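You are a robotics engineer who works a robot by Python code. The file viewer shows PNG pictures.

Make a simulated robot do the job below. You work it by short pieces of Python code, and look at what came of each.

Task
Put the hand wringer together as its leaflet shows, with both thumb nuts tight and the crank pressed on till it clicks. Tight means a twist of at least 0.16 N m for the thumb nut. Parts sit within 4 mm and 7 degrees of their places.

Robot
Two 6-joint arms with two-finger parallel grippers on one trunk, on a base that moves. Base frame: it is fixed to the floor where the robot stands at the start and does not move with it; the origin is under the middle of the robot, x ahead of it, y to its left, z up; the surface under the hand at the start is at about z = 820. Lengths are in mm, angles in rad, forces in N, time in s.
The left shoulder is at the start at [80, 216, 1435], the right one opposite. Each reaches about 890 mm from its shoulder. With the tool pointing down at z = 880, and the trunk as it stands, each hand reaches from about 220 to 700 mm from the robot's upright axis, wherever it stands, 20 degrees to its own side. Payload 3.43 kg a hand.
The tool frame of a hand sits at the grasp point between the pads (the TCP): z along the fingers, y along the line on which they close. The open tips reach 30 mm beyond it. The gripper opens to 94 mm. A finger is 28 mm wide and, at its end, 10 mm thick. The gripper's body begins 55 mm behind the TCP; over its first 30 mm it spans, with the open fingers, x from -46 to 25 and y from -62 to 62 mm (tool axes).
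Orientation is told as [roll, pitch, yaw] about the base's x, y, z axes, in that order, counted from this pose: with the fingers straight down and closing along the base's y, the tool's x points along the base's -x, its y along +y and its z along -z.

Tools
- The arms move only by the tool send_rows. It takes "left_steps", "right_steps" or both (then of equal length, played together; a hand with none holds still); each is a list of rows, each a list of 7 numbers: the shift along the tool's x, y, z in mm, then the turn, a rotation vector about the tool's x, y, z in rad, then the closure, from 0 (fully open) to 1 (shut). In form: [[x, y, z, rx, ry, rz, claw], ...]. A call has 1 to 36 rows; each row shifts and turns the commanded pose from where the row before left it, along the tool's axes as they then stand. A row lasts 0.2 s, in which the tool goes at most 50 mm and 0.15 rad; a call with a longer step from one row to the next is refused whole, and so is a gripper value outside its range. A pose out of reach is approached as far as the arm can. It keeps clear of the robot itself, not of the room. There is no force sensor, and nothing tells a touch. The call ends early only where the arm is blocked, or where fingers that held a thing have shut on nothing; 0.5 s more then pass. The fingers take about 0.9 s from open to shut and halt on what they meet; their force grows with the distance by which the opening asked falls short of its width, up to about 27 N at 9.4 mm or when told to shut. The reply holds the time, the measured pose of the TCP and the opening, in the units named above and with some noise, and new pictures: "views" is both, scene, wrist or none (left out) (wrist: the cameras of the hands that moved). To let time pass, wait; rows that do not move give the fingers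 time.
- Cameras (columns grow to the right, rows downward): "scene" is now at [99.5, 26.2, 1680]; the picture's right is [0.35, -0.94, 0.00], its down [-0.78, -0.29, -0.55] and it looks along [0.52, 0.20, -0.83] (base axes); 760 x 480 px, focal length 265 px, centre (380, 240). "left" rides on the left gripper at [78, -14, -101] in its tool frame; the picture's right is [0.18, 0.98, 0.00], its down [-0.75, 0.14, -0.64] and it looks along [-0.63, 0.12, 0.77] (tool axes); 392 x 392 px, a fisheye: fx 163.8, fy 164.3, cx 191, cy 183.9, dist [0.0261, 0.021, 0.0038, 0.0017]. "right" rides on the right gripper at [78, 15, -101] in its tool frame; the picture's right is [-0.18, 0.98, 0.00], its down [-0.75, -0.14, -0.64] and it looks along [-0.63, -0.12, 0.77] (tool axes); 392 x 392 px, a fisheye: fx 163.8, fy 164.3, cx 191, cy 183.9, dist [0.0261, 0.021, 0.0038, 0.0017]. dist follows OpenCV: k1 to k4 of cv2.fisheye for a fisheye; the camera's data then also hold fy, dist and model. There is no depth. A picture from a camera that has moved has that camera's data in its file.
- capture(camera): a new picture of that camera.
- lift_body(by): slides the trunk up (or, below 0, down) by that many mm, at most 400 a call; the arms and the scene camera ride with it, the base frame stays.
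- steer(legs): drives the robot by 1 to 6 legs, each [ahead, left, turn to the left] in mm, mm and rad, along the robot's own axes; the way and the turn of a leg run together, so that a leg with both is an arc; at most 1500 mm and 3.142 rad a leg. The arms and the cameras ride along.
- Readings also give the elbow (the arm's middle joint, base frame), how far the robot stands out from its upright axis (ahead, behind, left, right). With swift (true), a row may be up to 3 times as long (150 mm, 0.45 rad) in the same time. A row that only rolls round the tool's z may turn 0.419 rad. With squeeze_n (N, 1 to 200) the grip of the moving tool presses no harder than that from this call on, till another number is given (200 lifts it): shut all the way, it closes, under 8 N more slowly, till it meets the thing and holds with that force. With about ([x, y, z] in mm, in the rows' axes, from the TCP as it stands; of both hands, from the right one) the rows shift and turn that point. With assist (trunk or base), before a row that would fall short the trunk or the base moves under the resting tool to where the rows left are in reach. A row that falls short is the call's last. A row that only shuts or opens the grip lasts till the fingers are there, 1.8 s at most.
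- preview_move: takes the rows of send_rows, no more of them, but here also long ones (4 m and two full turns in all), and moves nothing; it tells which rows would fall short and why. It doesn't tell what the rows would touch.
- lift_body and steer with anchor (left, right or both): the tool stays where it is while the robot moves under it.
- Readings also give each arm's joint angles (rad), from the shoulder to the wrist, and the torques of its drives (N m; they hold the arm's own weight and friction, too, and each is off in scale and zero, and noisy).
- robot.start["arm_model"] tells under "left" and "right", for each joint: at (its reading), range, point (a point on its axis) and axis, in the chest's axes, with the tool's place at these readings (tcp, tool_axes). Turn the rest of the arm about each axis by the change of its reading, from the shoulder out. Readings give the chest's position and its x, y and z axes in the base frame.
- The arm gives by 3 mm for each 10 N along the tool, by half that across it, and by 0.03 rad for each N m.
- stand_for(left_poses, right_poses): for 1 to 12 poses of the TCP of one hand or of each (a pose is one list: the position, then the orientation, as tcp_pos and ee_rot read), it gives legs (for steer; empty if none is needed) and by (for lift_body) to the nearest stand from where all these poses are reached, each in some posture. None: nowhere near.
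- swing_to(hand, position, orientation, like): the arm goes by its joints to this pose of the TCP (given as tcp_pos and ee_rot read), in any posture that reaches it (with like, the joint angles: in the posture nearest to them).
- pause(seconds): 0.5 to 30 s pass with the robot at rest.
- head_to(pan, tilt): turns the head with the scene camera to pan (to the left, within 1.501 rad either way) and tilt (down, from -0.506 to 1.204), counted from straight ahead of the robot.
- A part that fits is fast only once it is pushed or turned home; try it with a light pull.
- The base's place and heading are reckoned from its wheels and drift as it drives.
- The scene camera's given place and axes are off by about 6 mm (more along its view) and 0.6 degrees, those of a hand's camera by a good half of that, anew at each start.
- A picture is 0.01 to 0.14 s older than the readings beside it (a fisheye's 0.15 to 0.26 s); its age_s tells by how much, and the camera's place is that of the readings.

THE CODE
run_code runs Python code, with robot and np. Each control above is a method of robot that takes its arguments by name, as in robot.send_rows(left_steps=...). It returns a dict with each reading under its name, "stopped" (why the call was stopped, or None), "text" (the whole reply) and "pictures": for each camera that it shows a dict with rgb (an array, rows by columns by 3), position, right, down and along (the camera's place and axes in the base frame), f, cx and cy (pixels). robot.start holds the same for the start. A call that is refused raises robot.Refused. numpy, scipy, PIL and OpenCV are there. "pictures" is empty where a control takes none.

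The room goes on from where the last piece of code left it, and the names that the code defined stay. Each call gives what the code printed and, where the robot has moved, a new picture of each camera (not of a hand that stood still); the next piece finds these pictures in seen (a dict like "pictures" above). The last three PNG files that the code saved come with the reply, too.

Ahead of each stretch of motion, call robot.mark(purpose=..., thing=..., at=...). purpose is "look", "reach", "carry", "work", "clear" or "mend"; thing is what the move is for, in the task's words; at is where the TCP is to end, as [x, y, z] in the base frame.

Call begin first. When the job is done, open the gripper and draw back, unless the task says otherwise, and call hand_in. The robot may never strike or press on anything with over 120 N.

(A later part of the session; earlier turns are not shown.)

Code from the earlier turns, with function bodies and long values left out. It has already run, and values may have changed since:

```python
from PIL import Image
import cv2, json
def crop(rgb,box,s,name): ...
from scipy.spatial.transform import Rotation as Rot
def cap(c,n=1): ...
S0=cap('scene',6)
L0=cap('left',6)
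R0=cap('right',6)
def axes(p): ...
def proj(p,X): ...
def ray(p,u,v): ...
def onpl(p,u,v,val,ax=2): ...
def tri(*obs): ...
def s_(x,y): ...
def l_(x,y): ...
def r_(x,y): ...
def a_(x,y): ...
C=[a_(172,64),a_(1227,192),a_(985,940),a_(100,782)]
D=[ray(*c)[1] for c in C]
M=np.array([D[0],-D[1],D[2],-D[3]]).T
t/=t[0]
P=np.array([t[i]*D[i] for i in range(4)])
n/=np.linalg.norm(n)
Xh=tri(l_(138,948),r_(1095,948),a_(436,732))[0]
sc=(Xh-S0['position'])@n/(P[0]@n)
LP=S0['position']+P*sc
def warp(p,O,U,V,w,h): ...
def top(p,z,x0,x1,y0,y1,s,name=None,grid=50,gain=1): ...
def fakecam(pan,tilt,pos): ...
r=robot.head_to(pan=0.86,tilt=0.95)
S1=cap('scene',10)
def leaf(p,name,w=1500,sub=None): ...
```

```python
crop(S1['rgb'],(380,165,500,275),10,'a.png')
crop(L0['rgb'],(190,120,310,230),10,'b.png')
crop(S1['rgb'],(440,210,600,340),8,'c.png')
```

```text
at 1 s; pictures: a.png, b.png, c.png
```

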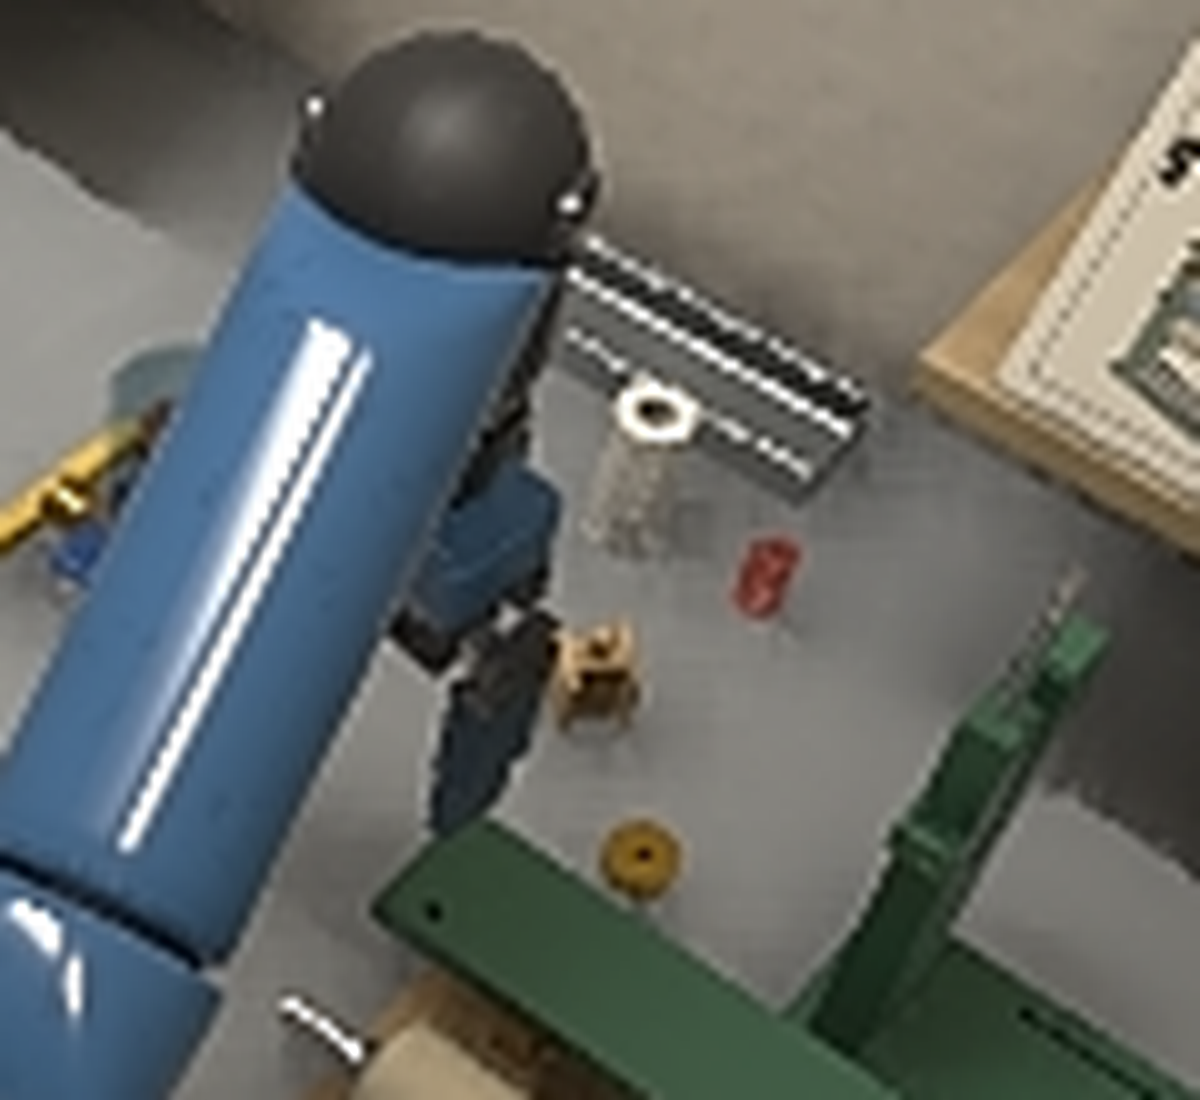

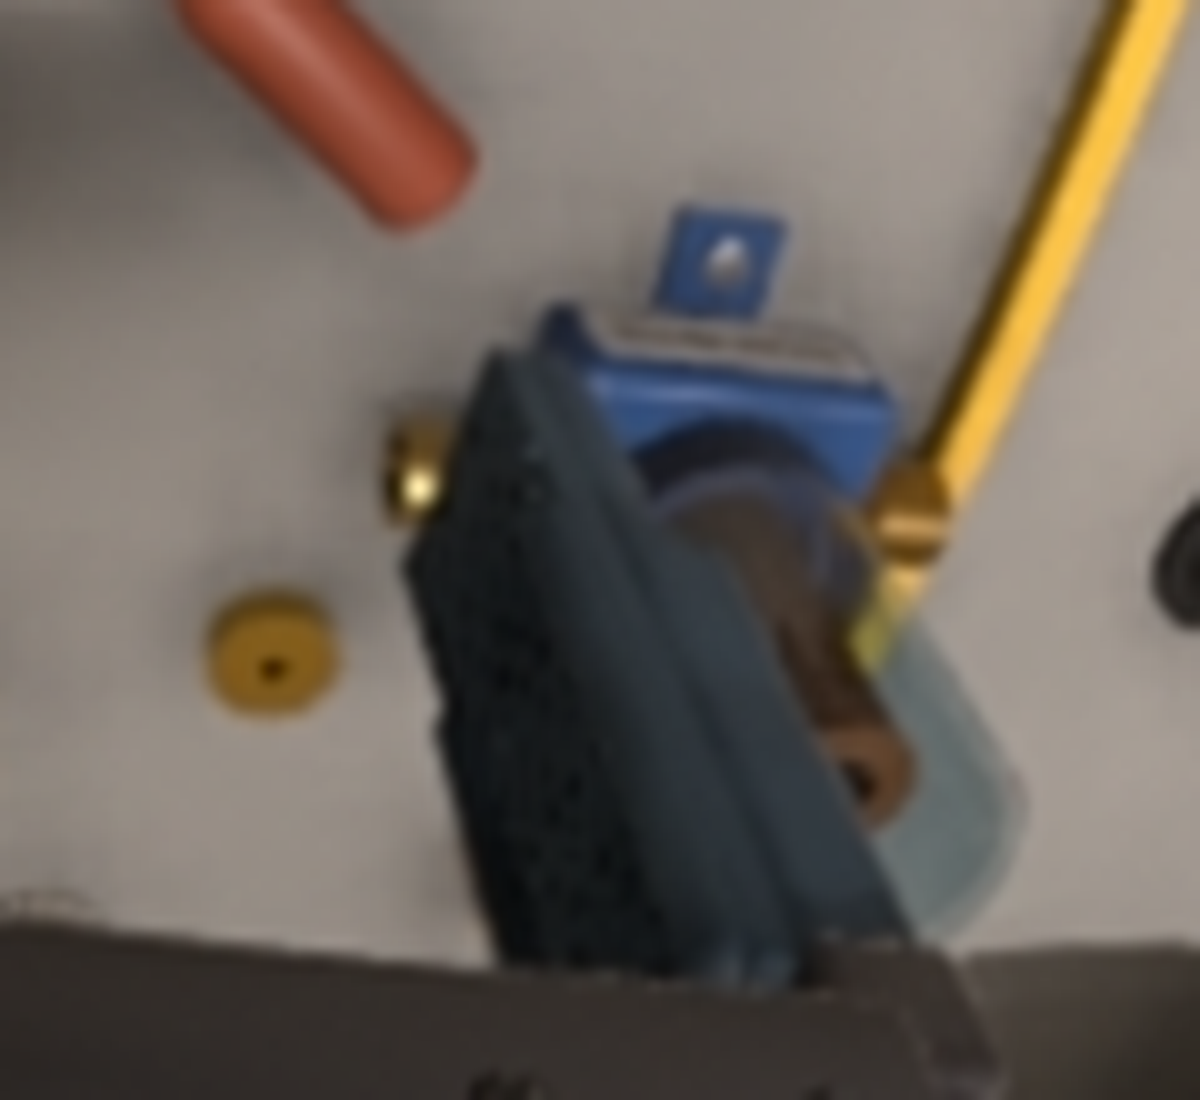

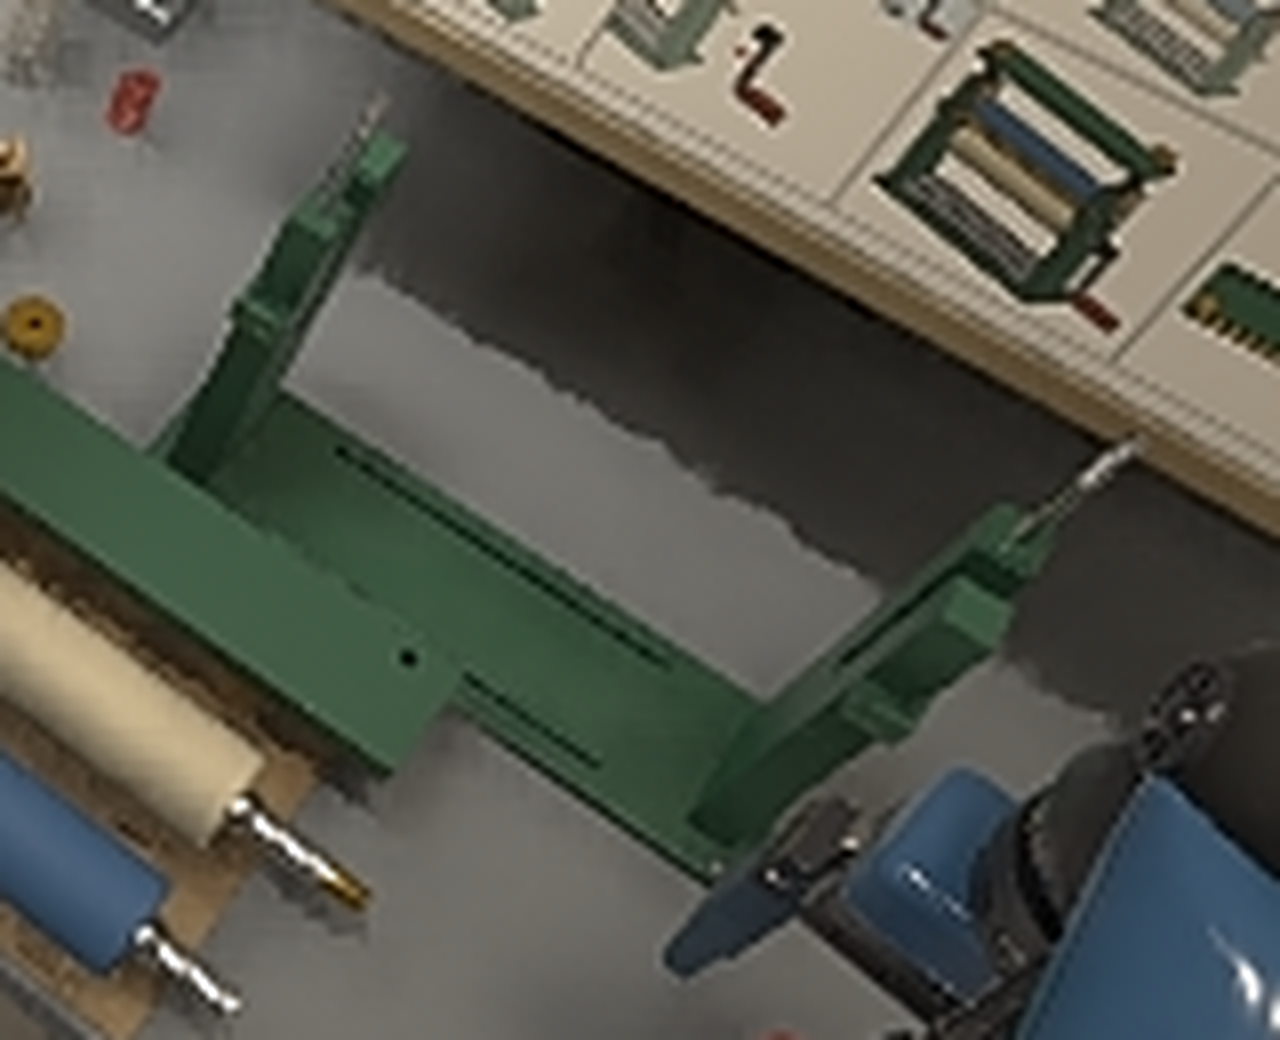

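```python
from scipy.optimize import least_squares
AM=robot.start['arm_model']
def fk(side,q,allp=False):
    m=AM[side]; R=np.eye(3); t=np.zeros(3); pts=[]
    for i in range(7):
        a=np.array(m['axis'][i]); p=np.array(m['point'][i]); pts.append(R@p+t)
        if np.linalg.norm(a)<.5: continue
        Ri=Rot.from_rotvec(a/np.linalg.norm(a)*(q[i]-m['at'][i])).as_matrix()
        t=R@(p-Ri@p)+t; R=R@Ri
    P=R@np.array(m['tcp'])+t; Rt=R@np.array(m['tool_axes']).T
    return (P,Rt,pts) if allp else (P,Rt)
RD=np.diag([-1.,1,-1])
def Rz(a): return Rot.from_euler('z',a).as_matrix()
def Ry(a): return Rot.from_euler('y',a).as_matrix()
def Rx(a): return Rot.from_euler('x',a).as_matrix()
def rpy2R(e): return Rot.from_euler('xyz',e).as_matrix()@RD
def R2rpy(R): return Rot.from_matrix(R@RD).as_euler('xyz')
def ik(side,P,R,base):
    # base = (x,y,heading,chest z); analytic, returns list of (q,margin)
    m=AM[side]; Rb=Rz(base[2]); P=Rb.T@(np.array(P,float)-[base[0],base[1],base[3]]); R=Rb.T@R
    W=P-205*R[:,2]; S=np.array(m['point'][1]); d=W-S
    E0=np.array(m['point'][3])-S; F0=np.array(m['point'][5])-np.array(m['point'][3])
    l1=np.linalg.norm(E0);l2=np.linalg.norm(F0); D=np.linalg.norm(d)
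    if D>l1+l2-1: return [(None,-(D-l1-l2)/100-.01,D)]
    yaw=np.arctan2(d[1],d[0]); el=np.arcsin(d[2]/D)
    e1=el-np.arccos(np.clip((l1*l1+D*D-l2*l2)/(2*l1*D),-1,1)); e2=el+np.arccos(np.clip((l2*l2+D*D-l1*l1)/(2*l2*D),-1,1))
    e10=np.arcsin(E0[2]/l1); e20=np.arcsin(F0[2]/l2)
    q=np.array(m['at'],float); sg=1 if side=='left' else -1
    q[0]=sg*yaw; q[1]+=e1-e10; q[3]+=(e2-e1)-(e20-e10)
    fe=e2+(np.arcsin(.414)-e20)
    Rf=Rz(yaw)@Ry(-fe)   # x along forearm
    # tool at q5=0: z along forearm ; R = Rf Rx(a) Ry(-b) Rx(c) T0
    T0=Ry(-np.pi/2)@RD
    M=Rf.T@R@T0.T
    a,b,c=Rot.from_matrix(M).as_euler('XYX')
    out=[]
    w=lambda x:(x+np.pi)%(2*np.pi)-np.pi
    for (aa,bb,cc) in [(a,b,c),(w(a+np.pi),-b,w(c+np.pi))]:
        qq=q.copy(); qq[4]=-sg*aa; qq[5]=-bb; qq[6]=-cc
        mg=min(min(qq[i]-m['range'][i][0],m['range'][i][1]-qq[i]) for i in [0,1,3,4,5,6])
        out.append((qq,mg,D))
    return out
import warnings; warnings.filterwarnings('ignore')
for side in ['left','right']:
    for q in [[.2,.5,0,1.2,.6,-1.0,.9],[-.4,.9,0,.7,-1.2,-.8,-2]]:
        P,R=fk(side,q); print(ik(side,P,R,(0,0,0,0))[0])
A=0.11
def T(u,v,z): return Rz(A)@np.array([u,v,z],float)
def Ti(p): return Rz(-A)@np.array(p,float)
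def s1a(x,y): return (S1,380+x/10-.5,165+y/10-.5)
def s1c(x,y): return (S1,440+x/8-.5,210+y/8-.5)
def lb(x,y): return (L0,190+x/10-.5,120+y/10-.5)
print('shelf corner',Ti(onpl(*s1a(920,357),1046)), 'shelf R',Ti(onpl(*a_(1050,960),1046)))
for z in [900,930,960,990]: print(z,'filter top',Ti(onpl(*lb(940,830),z)),Ti(onpl(*lb(1025,800),z)),Ti(onpl(*s1a(112,390),z)),'cartr',Ti(onpl(*s1a(657,408),z)))
print('filter tab',Ti(onpl(*lb(725,260),822)),'cartr base',Ti(onpl(*s1a(625,525),820)))
for z in [820,840,860]: print(z,'tray',[Ti(onpl(*s1a(*c),z)).round() for c in [(800,503),(812,475),(850,437),(865,400),(570,272)]])
print('wall',Ti(onpl(*s1a(900,385),820)),Ti(onpl(*s1a(215,250),820)))
```

```text
(array([ 0.2,  0.5,  0. ,  1.2,  0.6, -1. ,  0.9]), np.float64(1.0071254842121744), np.float64(603.449043971752))
(array([-0.4  ,  0.9  ,  0.   ,  0.7  , -1.2  , -0.8  , -1.999]), np.float64(0.6646329767792449), np.float64(664.2560444880054))
(array([ 0.2,  0.5,  0. ,  1.2,  0.6, -1. , -0.9]), np.float64(1.006853422641972), np.float64(603.5052171928994))
(array([-0.4  ,  0.9  ,  0.   ,  0.7  , -1.199, -0.8  ,  2.001]), np.float64(0.665419197307231), np.float64(664.3027469204585))
shelf corner [ 743.738  246.157 1046.   ] shelf R [ 750.104 -226.84  1046.   ]
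900 filter top [677.355 514.293 900.   ] [668.308 531.124 900.   ] [657.302 520.274 900.   ] cartr [798.482 353.712 900.   ]
930 filter top [647.206 484.414 930.   ] [639.503 498.744 930.   ] [635.397 502.189 930.   ] cartr [771.165 342.013 930.   ]
960 filter top [617.057 454.536 960.   ] [610.698 466.364 960.   ] [613.492 484.104 960.   ] cartr [743.847 330.314 960.   ]
990 filter top [586.908 424.657 990.   ] [581.893 433.985 990.   ] [591.587 466.019 990.   ] cartr [716.53  318.615 990.   ]
filter tab [598.719 464.123 822.   ] cartr base [805.834 355.961 820.   ]
820 tray [array([867., 308., 820.]), array([884., 313., 820.]), array([915., 313., 820.]), array([938., 320., 820.]), array([915., 463., 820.])]
840 tray [array([849., 302., 840.]), array([866., 307., 840.]), array([895., 307., 840.]), array([918., 314., 840.]), array([895., 453., 840.])]
860 tray [array([831., 296., 860.]), array([847., 301., 860.]), array([876., 301., 860.]), array([898., 308., 860.]), array([876., 444., 860.])]
wall [956.344 313.697 820.   ] [814.415 592.164 820.   ]
at 1 s; pictures: none, as the robot has not moved
```

```python
import inspect
_ik0=ik
def ik(side,P,R,base):
    o=_ik0(side,P,R,base)
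    if side=='right':
        for q,_,_ in o:
            if q is not None: q[6]*=-1
    return o
for uv in [(320,376),(355,375),(380,385),(260,370)]:
    print(uv,[Ti(onpl(S0,*uv,z)).round() for z in (1200,820,750,250)])
print('legs',Ti(onpl(S0,444,360,0)),Ti(onpl(S0,459,380,0)),Ti(onpl(S0,470,330,300)))
print('table edge',Ti(onpl(*l_(600,86),820)),Ti(onpl(*r_(700,137),820)),'corner',Ti(onpl(*r_(465,222),820)),Ti(onpl(*r_(280,318),820)))
print('base R',Ti(onpl(*r_(430,85),60)),Ti(onpl(*r_(820,25),60)),Ti(onpl(*r_(510,103),60)))
def Rt(tilt,spin=0,az=0):
    # tool leans so that fingers point forward by tilt (deg) along table azimuth az; spin about tool axis
    return Rz(A+np.radians(az))@Ry(-np.radians(tilt))@Rz(np.radians(spin))@RD
def best(side,P,R,base):
    o=ik(side,P,R,base); return o[0]
poses={'traypick':(T(885,410,862),Rt(20,90)),'trayplace':(T(670,35,870),Rt(20,90)),'trayover':(T(600,35,1000),Rt(20,90)),
'creampick':(T(515,156,855),Rt(20,90)),'bluepick':(T(443,156,855),Rt(20,90)),'bluepick0':(T(443,156,855),Rt(0,90)),'rollover':(T(678,30,1120),Rt(35,90)),'rollin':(T(678,30,935),Rt(35,90)),
'block':(T(728,307,865),Rt(20,0,30)),'spring':(T(812,288,860),Rt(20,0)),'nut':(T(662,243,855),Rt(0)),'nut2':(T(697,386,855),Rt(0)),'slotL':(T(678,153,1090),Rt(20)),'slotR':(T(678,-90,1090),Rt(20)),
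'nutL':(T(651,153,1120),Rt(0)),'nutR':(T(705,-90,1120),Rt(0)),'guard':(T(553,542,850),Rt(0)),'crank':(T(500,380,850),Rt(0))}
for (u,v) in [(150,0),(130,-60),(60,-60)]:
    b=T(u,v,0); print(u,v)
    for k,(P,R) in poses.items():
        s=''
        for side in ['left','right']:
            ok=[z for z in range(1050,1510,10) if best(side,P,R,(b[0],b[1],A,z))[1]>0.05]
            s+=f' {side} {(min(ok),max(ok)) if ok else None}'
        print('  ',k,s)
```

```text
(320, 376) [array([ 130.,  123., 1200.]), array([152., 208., 820.]), array([156., 224., 750.]), array([185., 336., 250.])]
(355, 375) [array([ 145.,   68., 1200.]), array([180., 110., 820.]), array([186., 118., 750.]), array([231., 174., 250.])]
(380, 385) [array([ 142.,   25., 1200.]), array([173.,  33., 820.]), array([179.,  35., 750.]), array([220.,  46., 250.])]
(260, 370) [array([ 113.,  221., 1200.]), array([123., 385., 820.]), array([124., 415., 750.]), array([136., 630., 250.])]
legs [ 459.08  -279.774    0.   ] [ 375.946 -374.117    0.   ] [ 569.897 -338.708  300.   ]
table edge [411.096 302.234 820.   ] [409.206 -66.799 820.   ] corner [ 413.859 -187.583  820.   ] [ 414.358 -309.105  820.   ]
base R [  91.396 -343.754   60.   ] [176.517 329.928  60.   ] [ 179.498 -224.329   60.   ]
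150 0
   traypick  left (1050, 1340) right None
   trayplace  left (1220, 1500) right (1210, 1500)
   trayover  left (1380, 1500) right (1370, 1500)
   creampick  left (1230, 1500) right (1240, 1500)
   bluepick  left (1290, 1500) right (1270, 1500)
   bluepick0  left (1330, 1500) right (1320, 1500)
   rollover  left (1380, 1500) right (1370, 1500)
   rollin  left (1200, 1500) right (1190, 1500)
   block  left (1200, 1500) right (1050, 1250)
   spring  left (1130, 1490) right None
   nut  left (1320, 1500) right (1150, 1320)
   nut2  left (1290, 1500) right None
   slotL  left (1450, 1500) right (1390, 1500)
   slotR  left (1410, 1500) right (1440, 1500)
   nutL  left None right None
   nutR  left (1500, 1500) right None
   guard  left (1310, 1500) right None
   crank  left (1340, 1500) right (1090, 1250)
130 -60
   traypick  left (1050, 1240) right None
   trayplace  left (1220, 1500) right (1180, 1500)
   trayover  left (1370, 1500) right (1360, 1500)
   creampick  left (1230, 1500) right (1210, 1500)
   bluepick  left (1280, 1500) right (1240, 1500)
   bluepick0  left (1340, 1500) right (1290, 1500)
   rollover  left (1380, 1500) right (1340, 1500)
   rollin  left (1190, 1500) right (1160, 1500)
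   block  left (1180, 1500) right None
   spring  left (1100, 1450) right None
   nut  left (1310, 1500) right None
   nut2  left (1260, 1470) right None
   slotL  left (1440, 1500) right (1320, 1500)
   slotR  left (1420, 1500) right (1430, 1500)
   nutL  left None right (1440, 1500)
   nutR  left None right None
   guard  left (1270, 1500) right None
   crank  left (1330, 1500) right None
60 -60
   traypick  left None right None
   trayplace  left (1180, 1500) right (1120, 1460)
   trayover  left (1350, 1500) right (1310, 1500)
   creampick  left (1230, 1500) right (1170, 1470)
   bluepick  left (1230, 1500) right (1210, 1500)
   bluepick0  left (1340, 1500) right (1270, 1490)
   rollover  left (1330, 1500) right (1270, 1500)
   rollin  left (1140, 1500) right (1080, 1500)
   block  left (1120, 1470) right None
   spring  left (1050, 1340) right None
   nut  left (1270, 1490) right None
   nut2  left (1190, 1380) right None
   slotL  left (1400, 1500) right (1050, 1500)
   slotR  left (1360, 1500) right (1380, 1500)
   nutL  left None right (1310, 1470)
   nutR  left (1440, 1500) right (1470, 1500)
   guard  left (1230, 1430) right None
   crank  left (1320, 1500) right None
at 1 s; pictures: none, as the robot has not moved
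```

```python
from scipy.spatial.transform import Slerp
ST={'r':r}; GR={'left':0.,'right':0.}
def upd(r): ST['r']=r; return r
def pose(side):
    r=ST['r']; return np.array(r[side+'_tcp_pos'],float),rpy2R(r[side+'_ee_rot'])
def base():
    r=ST['r']; c=r['chest position']; ax=np.array(r['chest axes']); return (c[0],c[1],np.arctan2(ax[0][1],ax[0][0]),c[2])
def op(mm): return float(np.clip(1-mm/94.,0,1))
def plan(side,wps,v=45,w=.14,blend=30,n=None,start=None):
    P0,R0_=start if start is not None else pose(side); W=[(P0,R0_,GR[side])]
    for x in wps: W.append((np.array(x[0],float),x[1] if len(x)>1 and x[1] is not None else W[-1][1],x[2] if len(x)>2 and x[2] is not None else W[-1][2]))
    d=[max(np.linalg.norm(b[0]-a[0])/v,Rot.from_matrix(a[1].T@b[1]).magnitude()/w,1e-3) for a,b in zip(W,W[1:])]
    s=np.r_[0,np.cumsum(d)]; sl=Slerp(s,Rot.from_matrix([x[1] for x in W])); Ps=np.array([x[0] for x in W]); g=[x[2] for x in W]
    lin=lambda t:np.array([np.interp(t,s,Ps[:,k]) for k in range(3)])
    def at(t):
        p=lin(t)
        for i in range(1,len(W)-1):
            b=min(blend/v,d[i-1]/2,d[i]/2)
            if b>0 and abs(t-s[i])<b:
                x=(t-s[i]+b)/(2*b); p=(1-x)**2*lin(s[i]-b)+2*x*(1-x)*Ps[i]+x*x*lin(s[i]+b)
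        return p,sl(min(t,s[-1])).as_matrix(),float(np.interp(t,s,g))
    N=n or max(int(np.ceil(s[-1]+1)),1)
    wt=np.ones(N)
    if N>2: wt[0]=wt[-1]=.5
    ts=np.cumsum(wt)/wt.sum()*s[-1]
    pts=[at(t) for t in ts]; rows=[]; p,R=P0,R0_
    for q,Q,gg in pts:
        rows.append([*(R.T@(q-p)).tolist(),*Rot.from_matrix(R.T@Q).as_rotvec().tolist(),gg]); p,R=q,Q
    return rows,pts
def chk(side,pts,b=None):
    b=b or base(); o=[ik(side,p,R,b)[0] for p,R,_ in pts]; m=[x[1] for x in o]
    return round(float(min(m)),3),int(np.argmin(m)),len(pts)
def show(side='left'):
    r=ST['r']; P,R=pose(side); print(side,'T',Ti(P).round(1),'z',Ti(R[:,2]).round(3),'y',Ti(R[:,1]).round(3),'open',r[side+'_opening'],'q',r[side+'_joint angles'],'tq',r[side+'_joint torques'],'chest',r['chest position'],'t',r['clock'],'stopped',r['stopped'])
def go(left=None,right=None,force=False,v=45,w=.14,blend=30,**kw):
    pl={s:plan(s,x,v,w,blend) for s,x in (('left',left),('right',right)) if x is not None}
    N=max(len(p[0]) for p in pl.values())
    pl={s:plan(s,x,v,w,blend,n=N) for s,x in (('left',left),('right',right)) if x is not None}
    for s,p in pl.items():
        c=chk(s,p[1])
        if c[0]<-0.002 and not force: raise Exception(f'{s} out of reach {c}')
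    for i in range(0,N,36):
        r=upd(robot.send_rows(**{s+'_steps':p[0][i:i+36] for s,p in pl.items()},**kw))
        if r['stopped']: print('STOPPED',r['stopped'],r['text'][:400]); break
    for s,p in pl.items():
        GR[s]=p[1][-1][2]; P,R=pose(s); print('err',Ti(P-p[1][-1][0]).round(1),Ti(Rot.from_matrix(R@p[1][-1][1].T).as_rotvec()).round(3),'rows',N); show(s)
    return r
def grip(side,g,**kw):
    r=upd(robot.send_rows(**{side+'_steps':[[0,0,0,0,0,0,g]]},**kw)); GR[side]=g; show(side); return r
def mark(p,t,at): robot.mark(purpose=p,thing=t,at=[float(round(x,1)) for x in at])
Rr=lambda *a:Rz(-A)@Rt(*a)
lw=[([535,385,1050],Rr(12,20)),([570,400,1130],Rr(22,90),op(50))]
rw=[([490,-170,1040],Rr(25,0,5)),([420,-340,1130],Rr(65,0,30))]
for s,x in (('left',lw),('right',rw)):
    rows,pts=plan(s,x); print(chk(s,pts),ik(s,*pts[-1][:2],base())[0]); print(robot.preview_move(**{s+'_steps':rows})['text'])
```

```text
(0.016, 0, 13) (array([ 0.418,  0.468,  0.   ,  1.86 ,  0.166, -1.969,  1.245]), np.float64(0.037819589925442765), np.float64(467.11736390293066))
every row is in reach
(0.032, 0, 11) (array([ 0.882, -0.109,  0.   ,  2.267,  1.118, -1.681, -0.971]), np.float64(0.2985659944054886), np.float64(357.27231912935076))
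every row is in reach
at 1 s; pictures: scene
```

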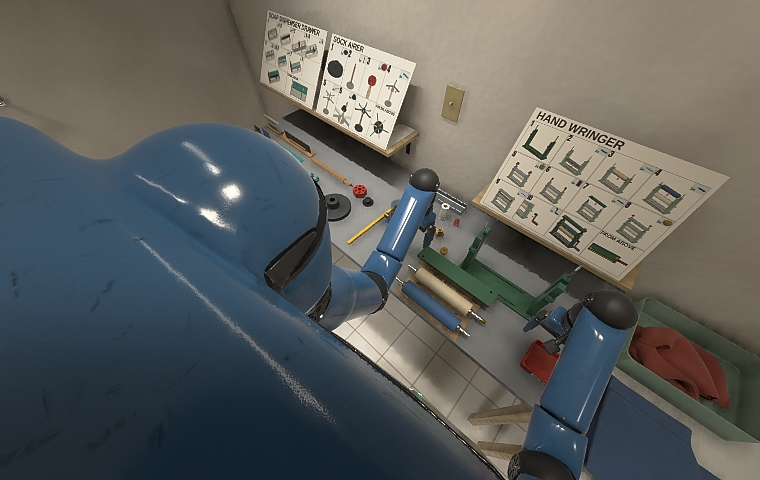

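```python
mark('reach','drip tray',lw[-1][0])
go(left=lw,right=rw)
L1=cap('left',5);R1=cap('right',5);S2=cap('scene',5)
crop(L1['rgb'],(0,0,392,260),3.5,'a.png');crop(R1['rgb'],(0,0,392,260),3.5,'b.png')
```

```text
err [ 0.2 -2.  -0.9] [ 0.002 -0.001  0.002] rows 13
left T [ 610.6  333.  1129.1] z [ 0.374 -0.039 -0.927] y [-0.921  0.1   -0.376] open 48.9 q [0.419, 0.464, 0.0, 1.866, 0.166, -1.969, 1.246] tq [0.23, 17.22, -0.78, 7.12, 0.27, 0.3, 0.04] chest [-0.1, 0.4, 1435.4] t 4.8 stopped None
err [-0.9 -0.6  1.9] [-0.    -0.004  0.005] rows 13
right T [ 379.3 -384.7 1131.9] z [ 0.83   0.368 -0.419] y [-0.406  0.914 -0.002] open 94.1 q [0.887, -0.108, 0.0, 2.271, 1.124, -1.686, -0.972] tq [0.28, 7.45, -0.62, 4.92, 0.68, 0.65, 0.04] chest [-0.1, 0.4, 1435.4] t 4.8 stopped None
at 5 s; pictures: scene, right, left, a.png, b.png
```

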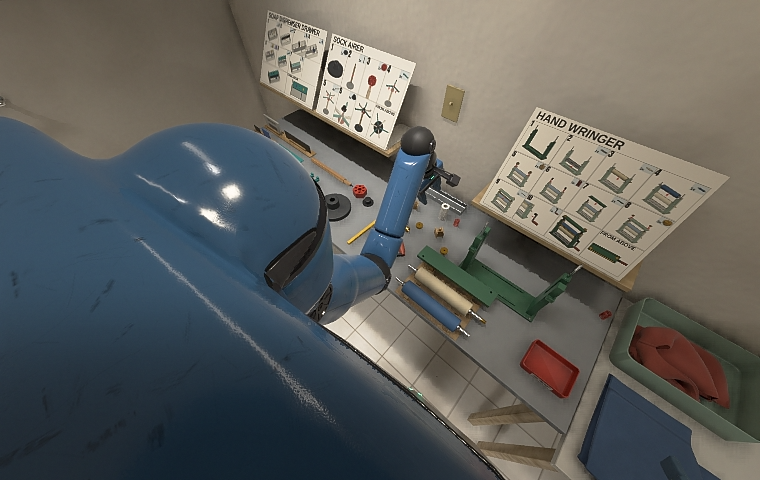

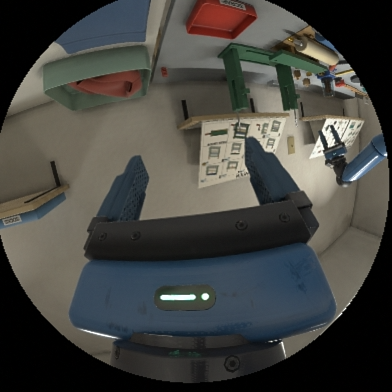

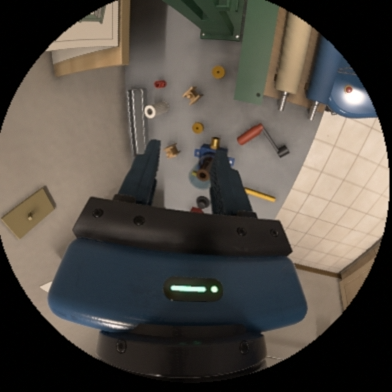

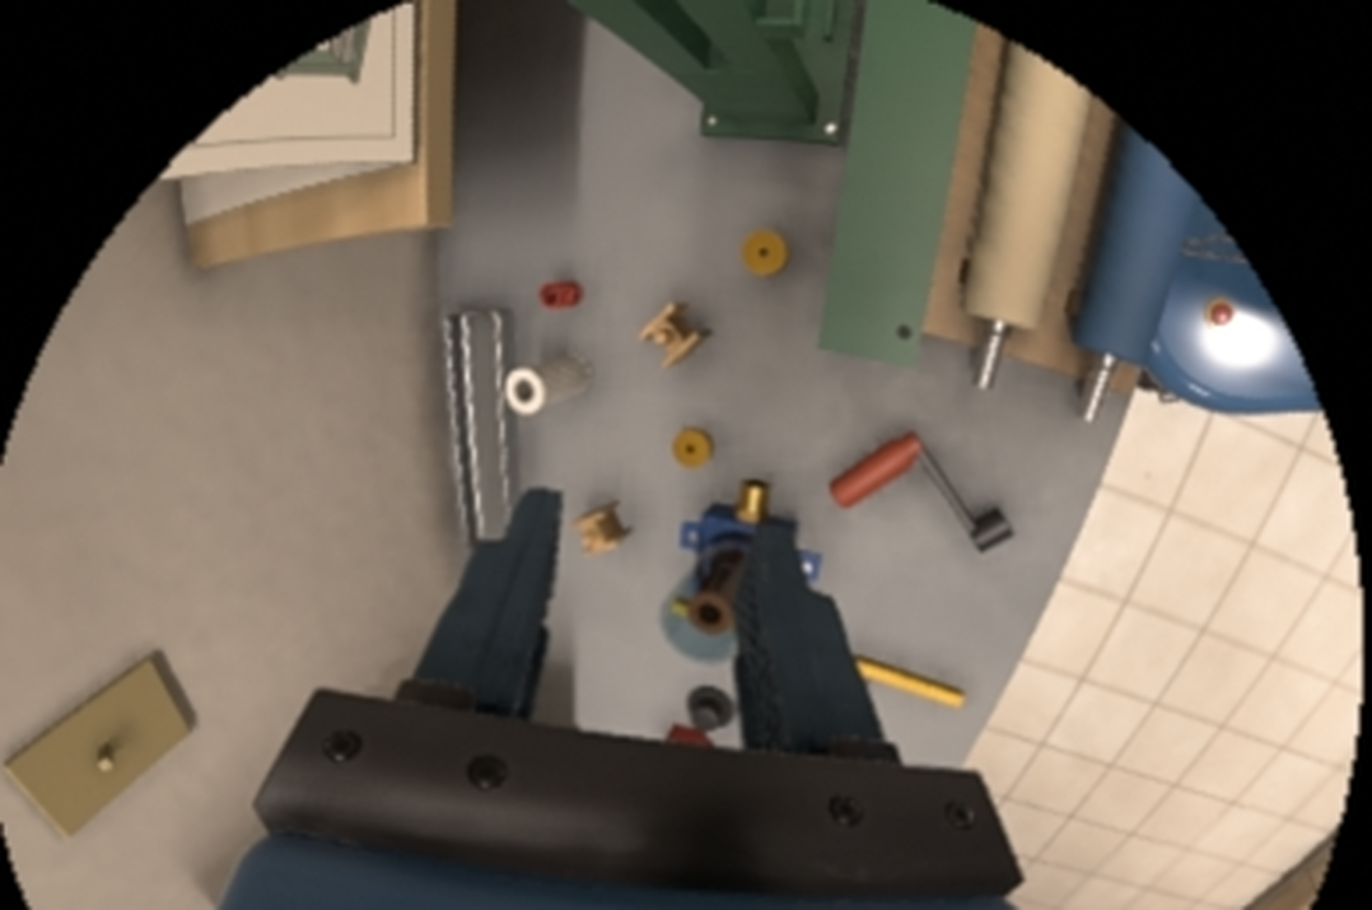

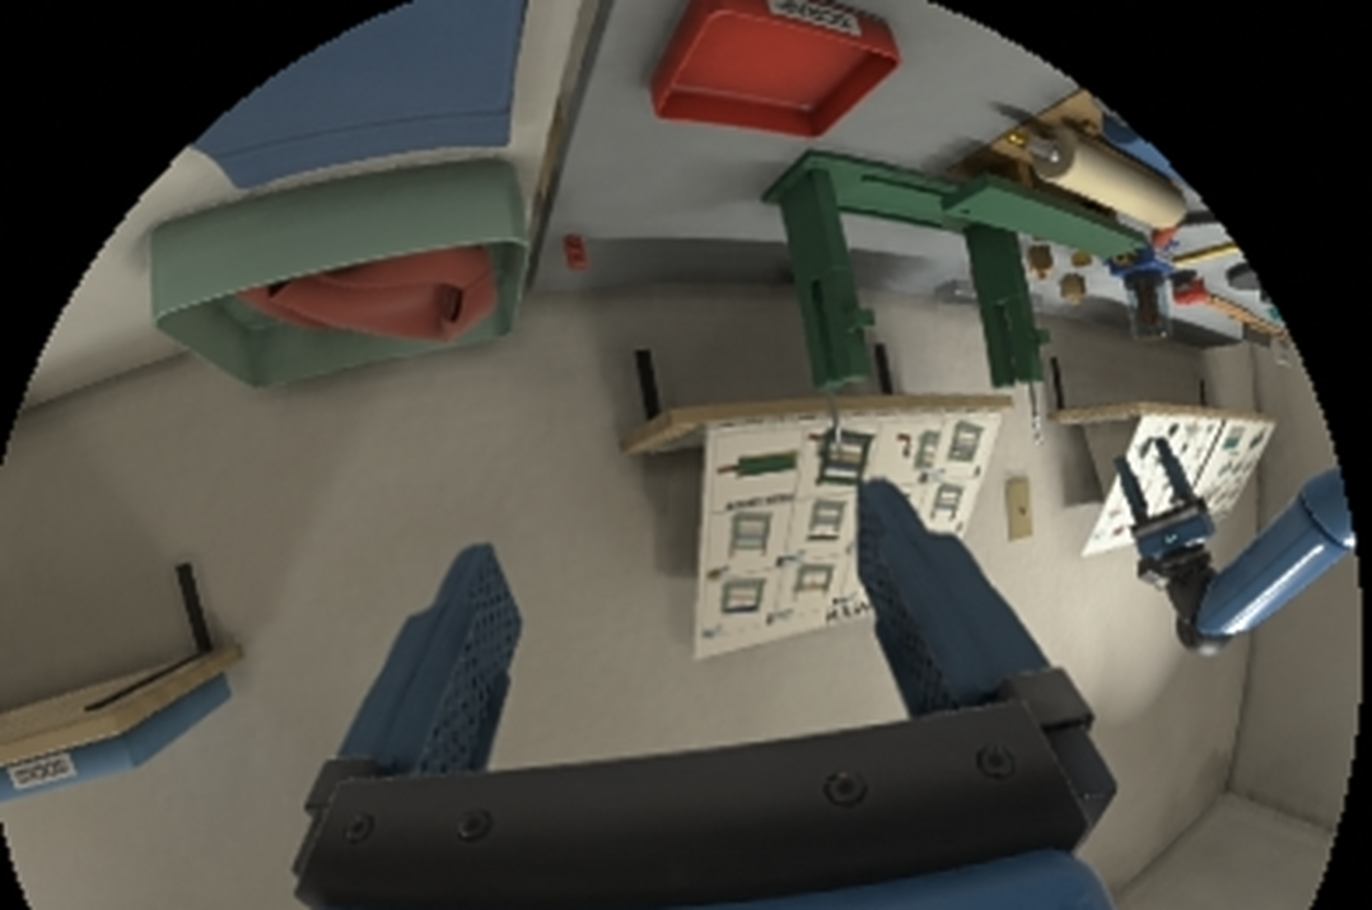

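```python
def c35(p): return lambda x,y:(p,x/3.5-.5,y/3.5-.5)
l1=c35(L1);r1=c35(R1)
def tt(*o):
    X,e=tri(*o); return Ti(X).round(1),e
print('nut1',tt(l_(476,542),l1(763,252),r_(1151,481)))
print('nut2',tt(l_(695,597),l1(690,449)))
print('holeL',tt(l_(514,422),l1(904,331)))
print('holeR',tt(l_(143,491),r_(954,493),r1(965,211)))
print('cartr',tt(l1(525,390),s1a(657,408)))
print('filter core',tt(l1(710,613),lb(856,780)),'top',tt(l1(703,622),r1(1152,336)))
print('studL',tt(l_(111,928),r1(1037,442)),'studR',tt(r1(836,458),s1c(1138,443)))
print('shelf corner',tt(l1(428,226),s1a(920,357),r1(1012,407)))
print('spring2',Ti(onpl(*r1(573,238),820)),'spring1',Ti(onpl(*l1(571,293),820)))
print('tray fin end',tt(l1(462,313),s1a(850,437)),'near rim',tt(l1(497,312),s1a(812,475)),'far rim',tt(l1(447,316),s1a(865,400)))
print('screws',Ti(onpl(*l1(712,121),829)),Ti(onpl(*l1(831,128),829)),Ti(onpl(*r_(720,546),829)))
def topT(p,z,u0,u1,v0,v1,s,name=None,grid=20,gain=1):
    q=dict(p); 
    for k in ['position','right','down','along']: q[k]=Ti(p[k])
    return top(q,z,u0,u1,v0,v1,s,name,grid,gain)
topT(L1,820,400,980,100,620,2.2,'a.png',grid=50)
crop(S2['rgb'],(500,260,640,410),8,'b.png')
```

```text
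nut1 (array([665.8, 244.4, 838.1]), [3.6, 4.5, 2.3])
nut2 (array([707.9, 391.9, 826.9]), [3.3, 3.3])
holeL (array([572.5, 275.4, 865.6]), [2.8, 2.8])
holeR (array([607.1,  28.8, 872.6]), [1.3, 1.0, 1.9])
cartr (array([817.3, 357.4, 881.9]), [4.0, 4.0])
filter core (array([654.2, 478. , 910.9]), [0.2, 0.2]) top (array([646.3, 463.5, 945.5]), [3.4, 3.4])
studL (array([ 653.7,  147.7, 1090.5]), [0.5, 0.5]) studR (array([ 697.4, -100.6, 1087.4]), [2.4, 2.4])
shelf corner (array([ 755.1,  246.7, 1038.5]), [2.6, 3.4, 0.9])
spring2 [ 812.456 -281.405  820.   ] spring1 [819.665 287.257 820.   ]
tray fin end (array([907.7, 306.9, 836. ]), [6.7, 6.7]) near rim (array([871.6, 305.4, 839.2]), [4.5, 4.5]) far rim (array([898.8, 305. , 866.5]), [5.0, 5.0])
screws [716.342 160.17  829.   ] [639.719 159.503 829.   ] [ 639.662 -107.775  829.   ]
at 5 s; pictures: a.png, b.png
```

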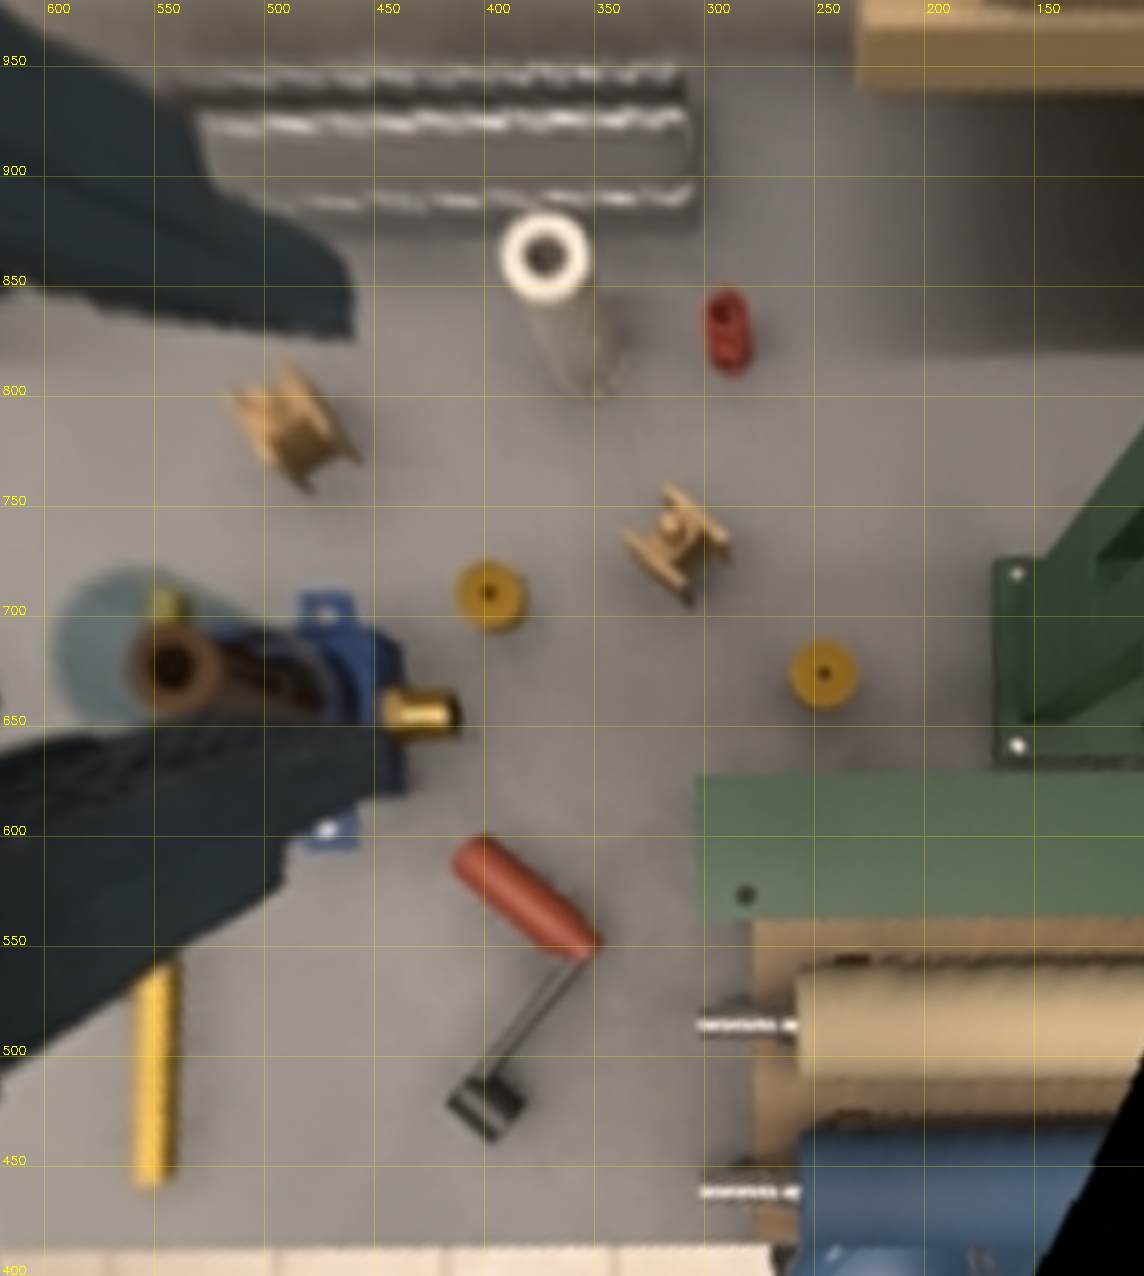

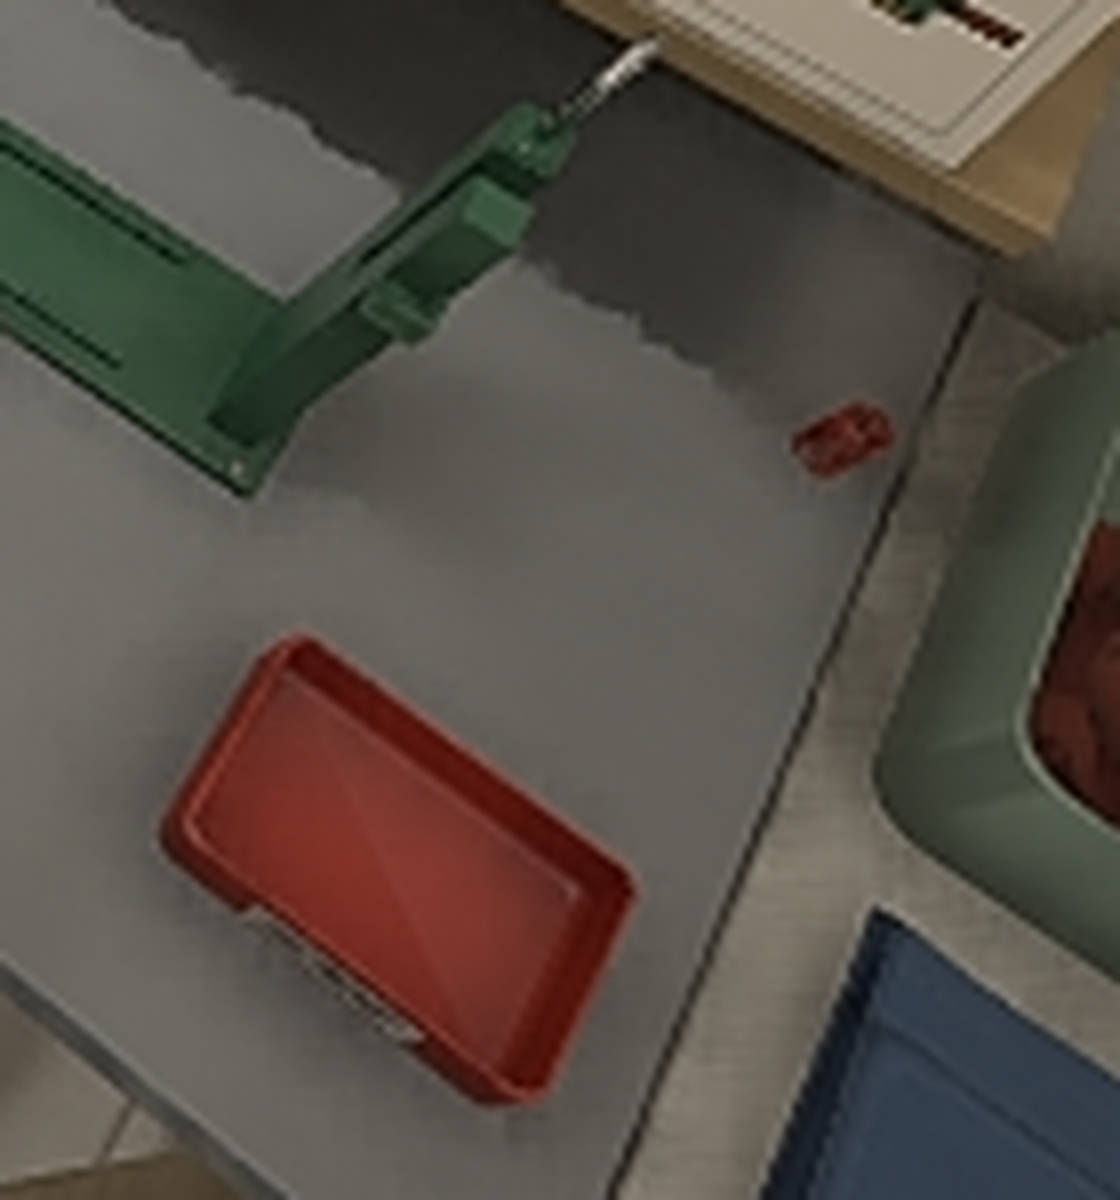

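```python
mark('reach','drip tray',T(730,400,1035))
r=upd(robot.steer(legs=[[159,9,0.111]])); print(r['stopped'],r['robot x, y, heading']); show()
if not r['stopped']:
    r=upd(robot.lift_body(by=-95)); show(); show('right'); print(r['chest axes'])
L2=cap('left',5);R2=cap('right',5);S3=cap('scene',5)
crop(L2['rgb'],(0,0,392,260),3.5,'a.png');crop(R2['rgb'],(0,0,392,260),3.5,'b.png')
```

```text
None [156.9, 18.3, 0.114]
left T [ 728.9  401.7 1129.5] z [ 0.376  0.002 -0.926] y [-0.926 -0.002 -0.376] open 48.9 q [0.419, 0.464, 0.0, 1.866, 0.166, -1.967, 1.244] tq [0.34, 16.84, -0.65, 7.14, 0.26, 0.34, 0.11] chest [158.7, 18.2, 1434.6] t 7.3 stopped None
left T [ 727.2  401.1 1033.7] z [ 0.378  0.002 -0.926] y [-0.926 -0.002 -0.378] open 48.9 q [0.419, 0.464, 0.0, 1.864, 0.166, -1.967, 1.244] tq [0.89, 16.23, -0.71, 6.71, 0.16, 0.47, 0.07] chest [156.7, 17.9, 1340.0] t 9.1 stopped None
right T [ 577.5 -339.6 1035.8] z [ 0.785  0.453 -0.421] y [-0.501  0.866 -0.002] open 94.1 q [0.887, -0.108, 0.0, 2.271, 1.124, -1.684, -0.972] tq [0.23, 7.4, -0.44, 4.5, 0.72, 0.73, -0.06] chest [156.7, 17.9, 1340.0] t 9.1 stopped None
[[0.9939, 0.1106, -0.0001], [-0.1106, 0.9939, 0.0001], [0.0001, -0.0001, 1.0]]
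at 9 s; pictures: scene, right, left, a.png, b.png
```

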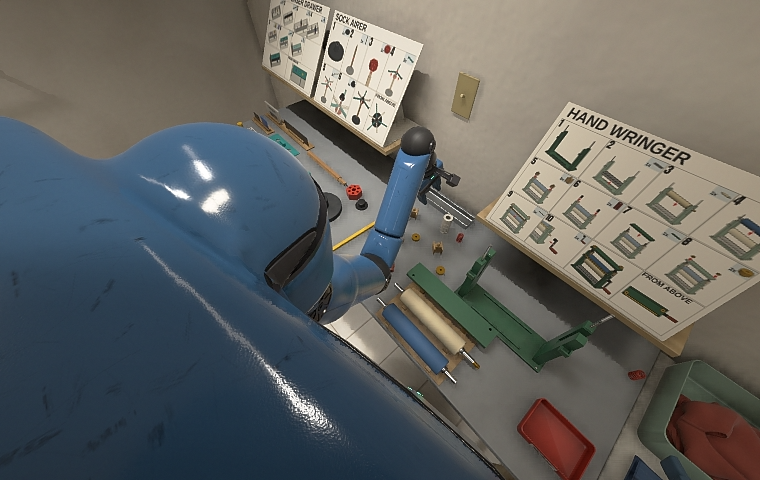

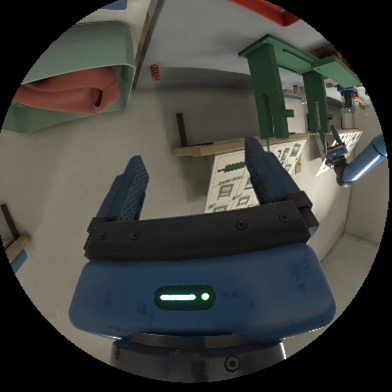

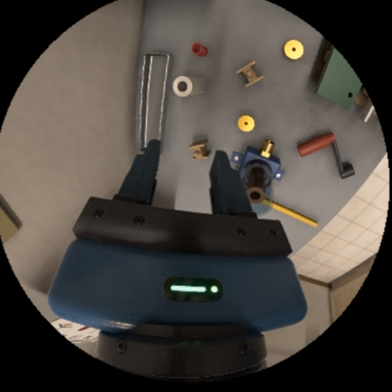

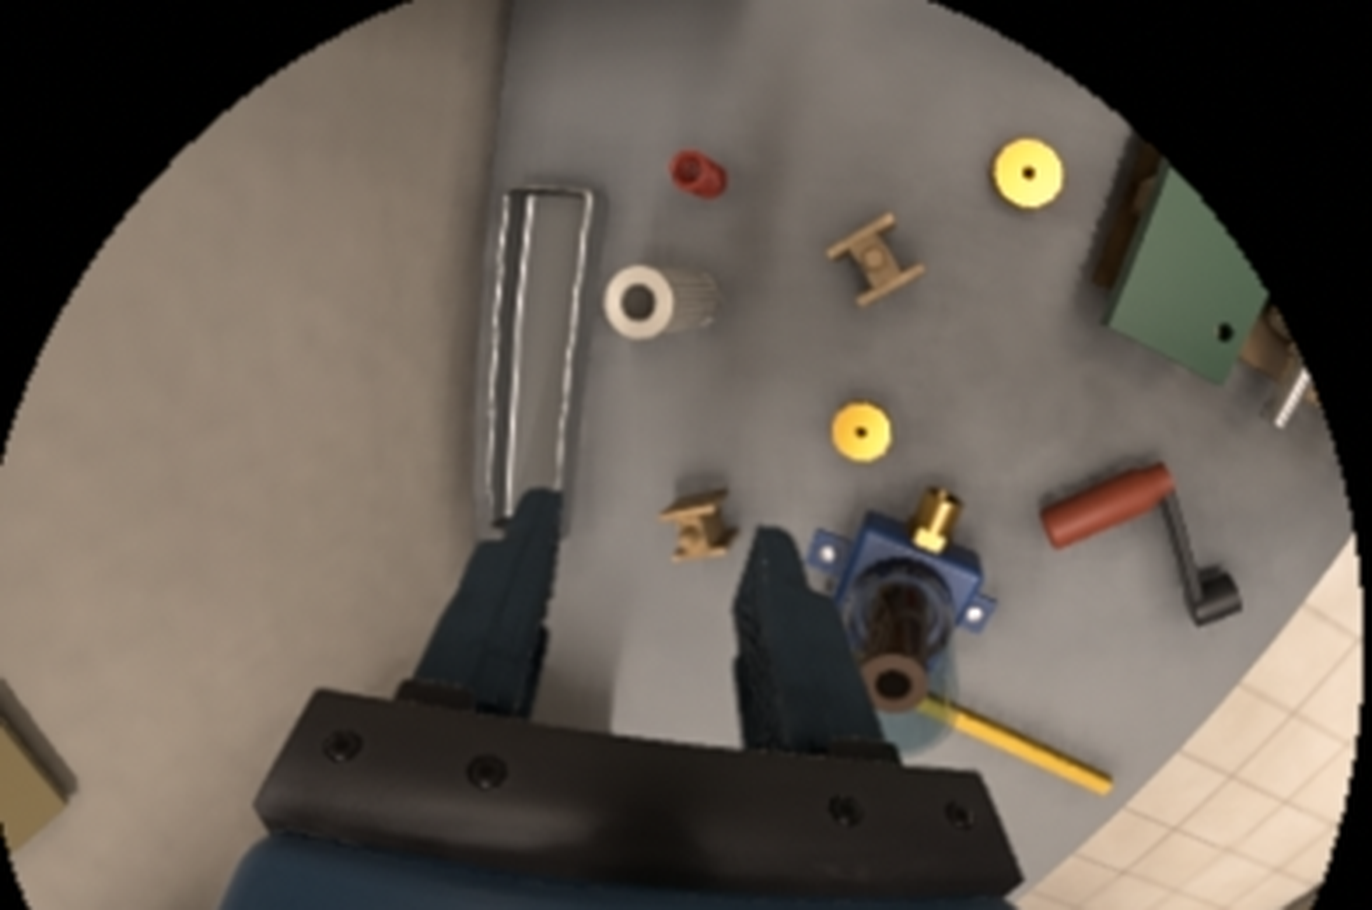

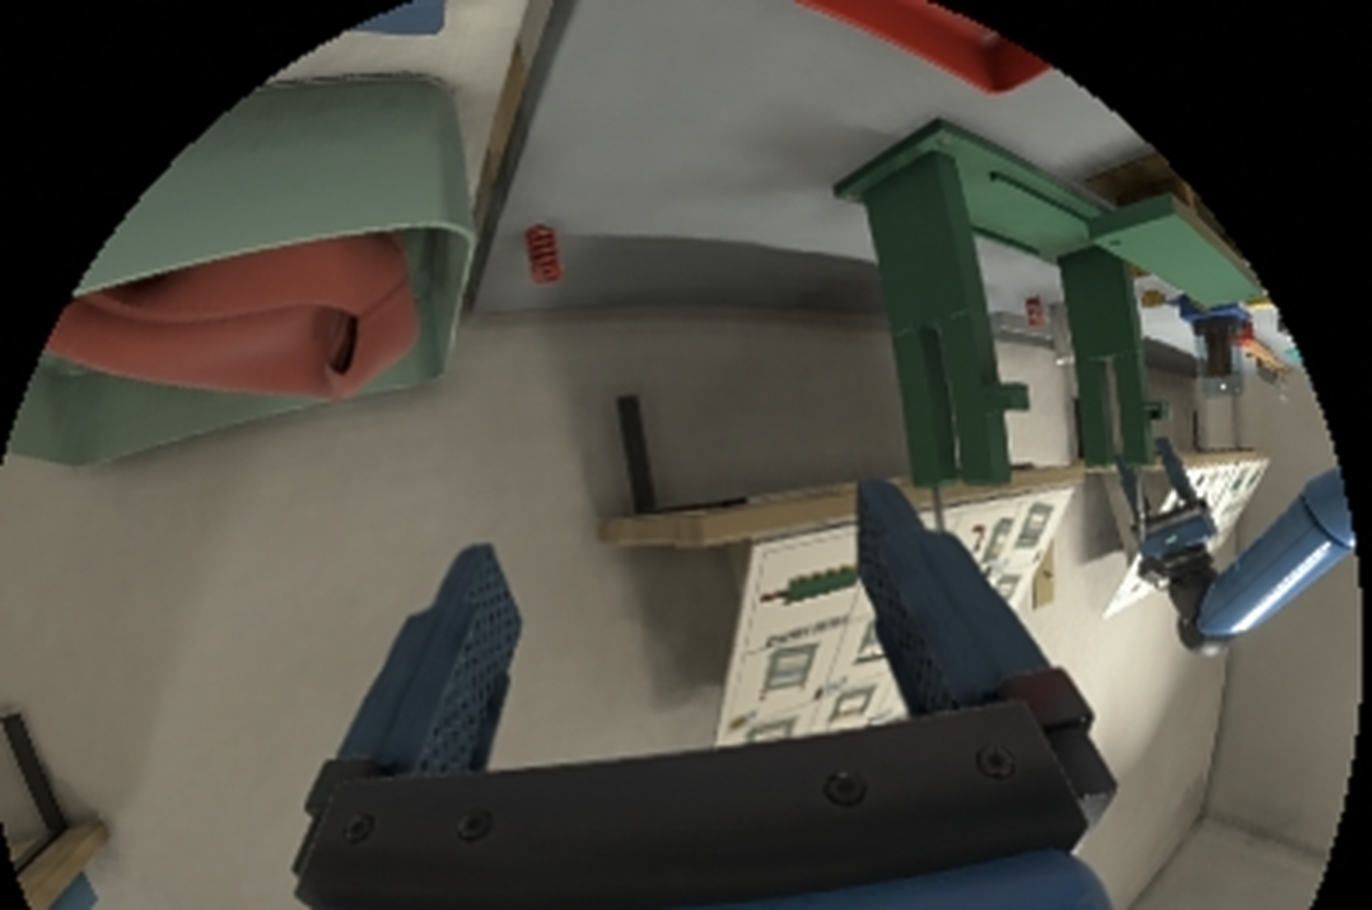

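```python
S3=cap('scene',10)
leaf(S3,'a.png',sub=(0,0.08,1.0,1.0))
crop(S3['rgb'],(400,175,490,265),12,'b.png')
crop(L2['rgb'],(120,35,220,165),9,'c.png')
```

```text
at 9 s; pictures: a.png, b.png, c.png
```

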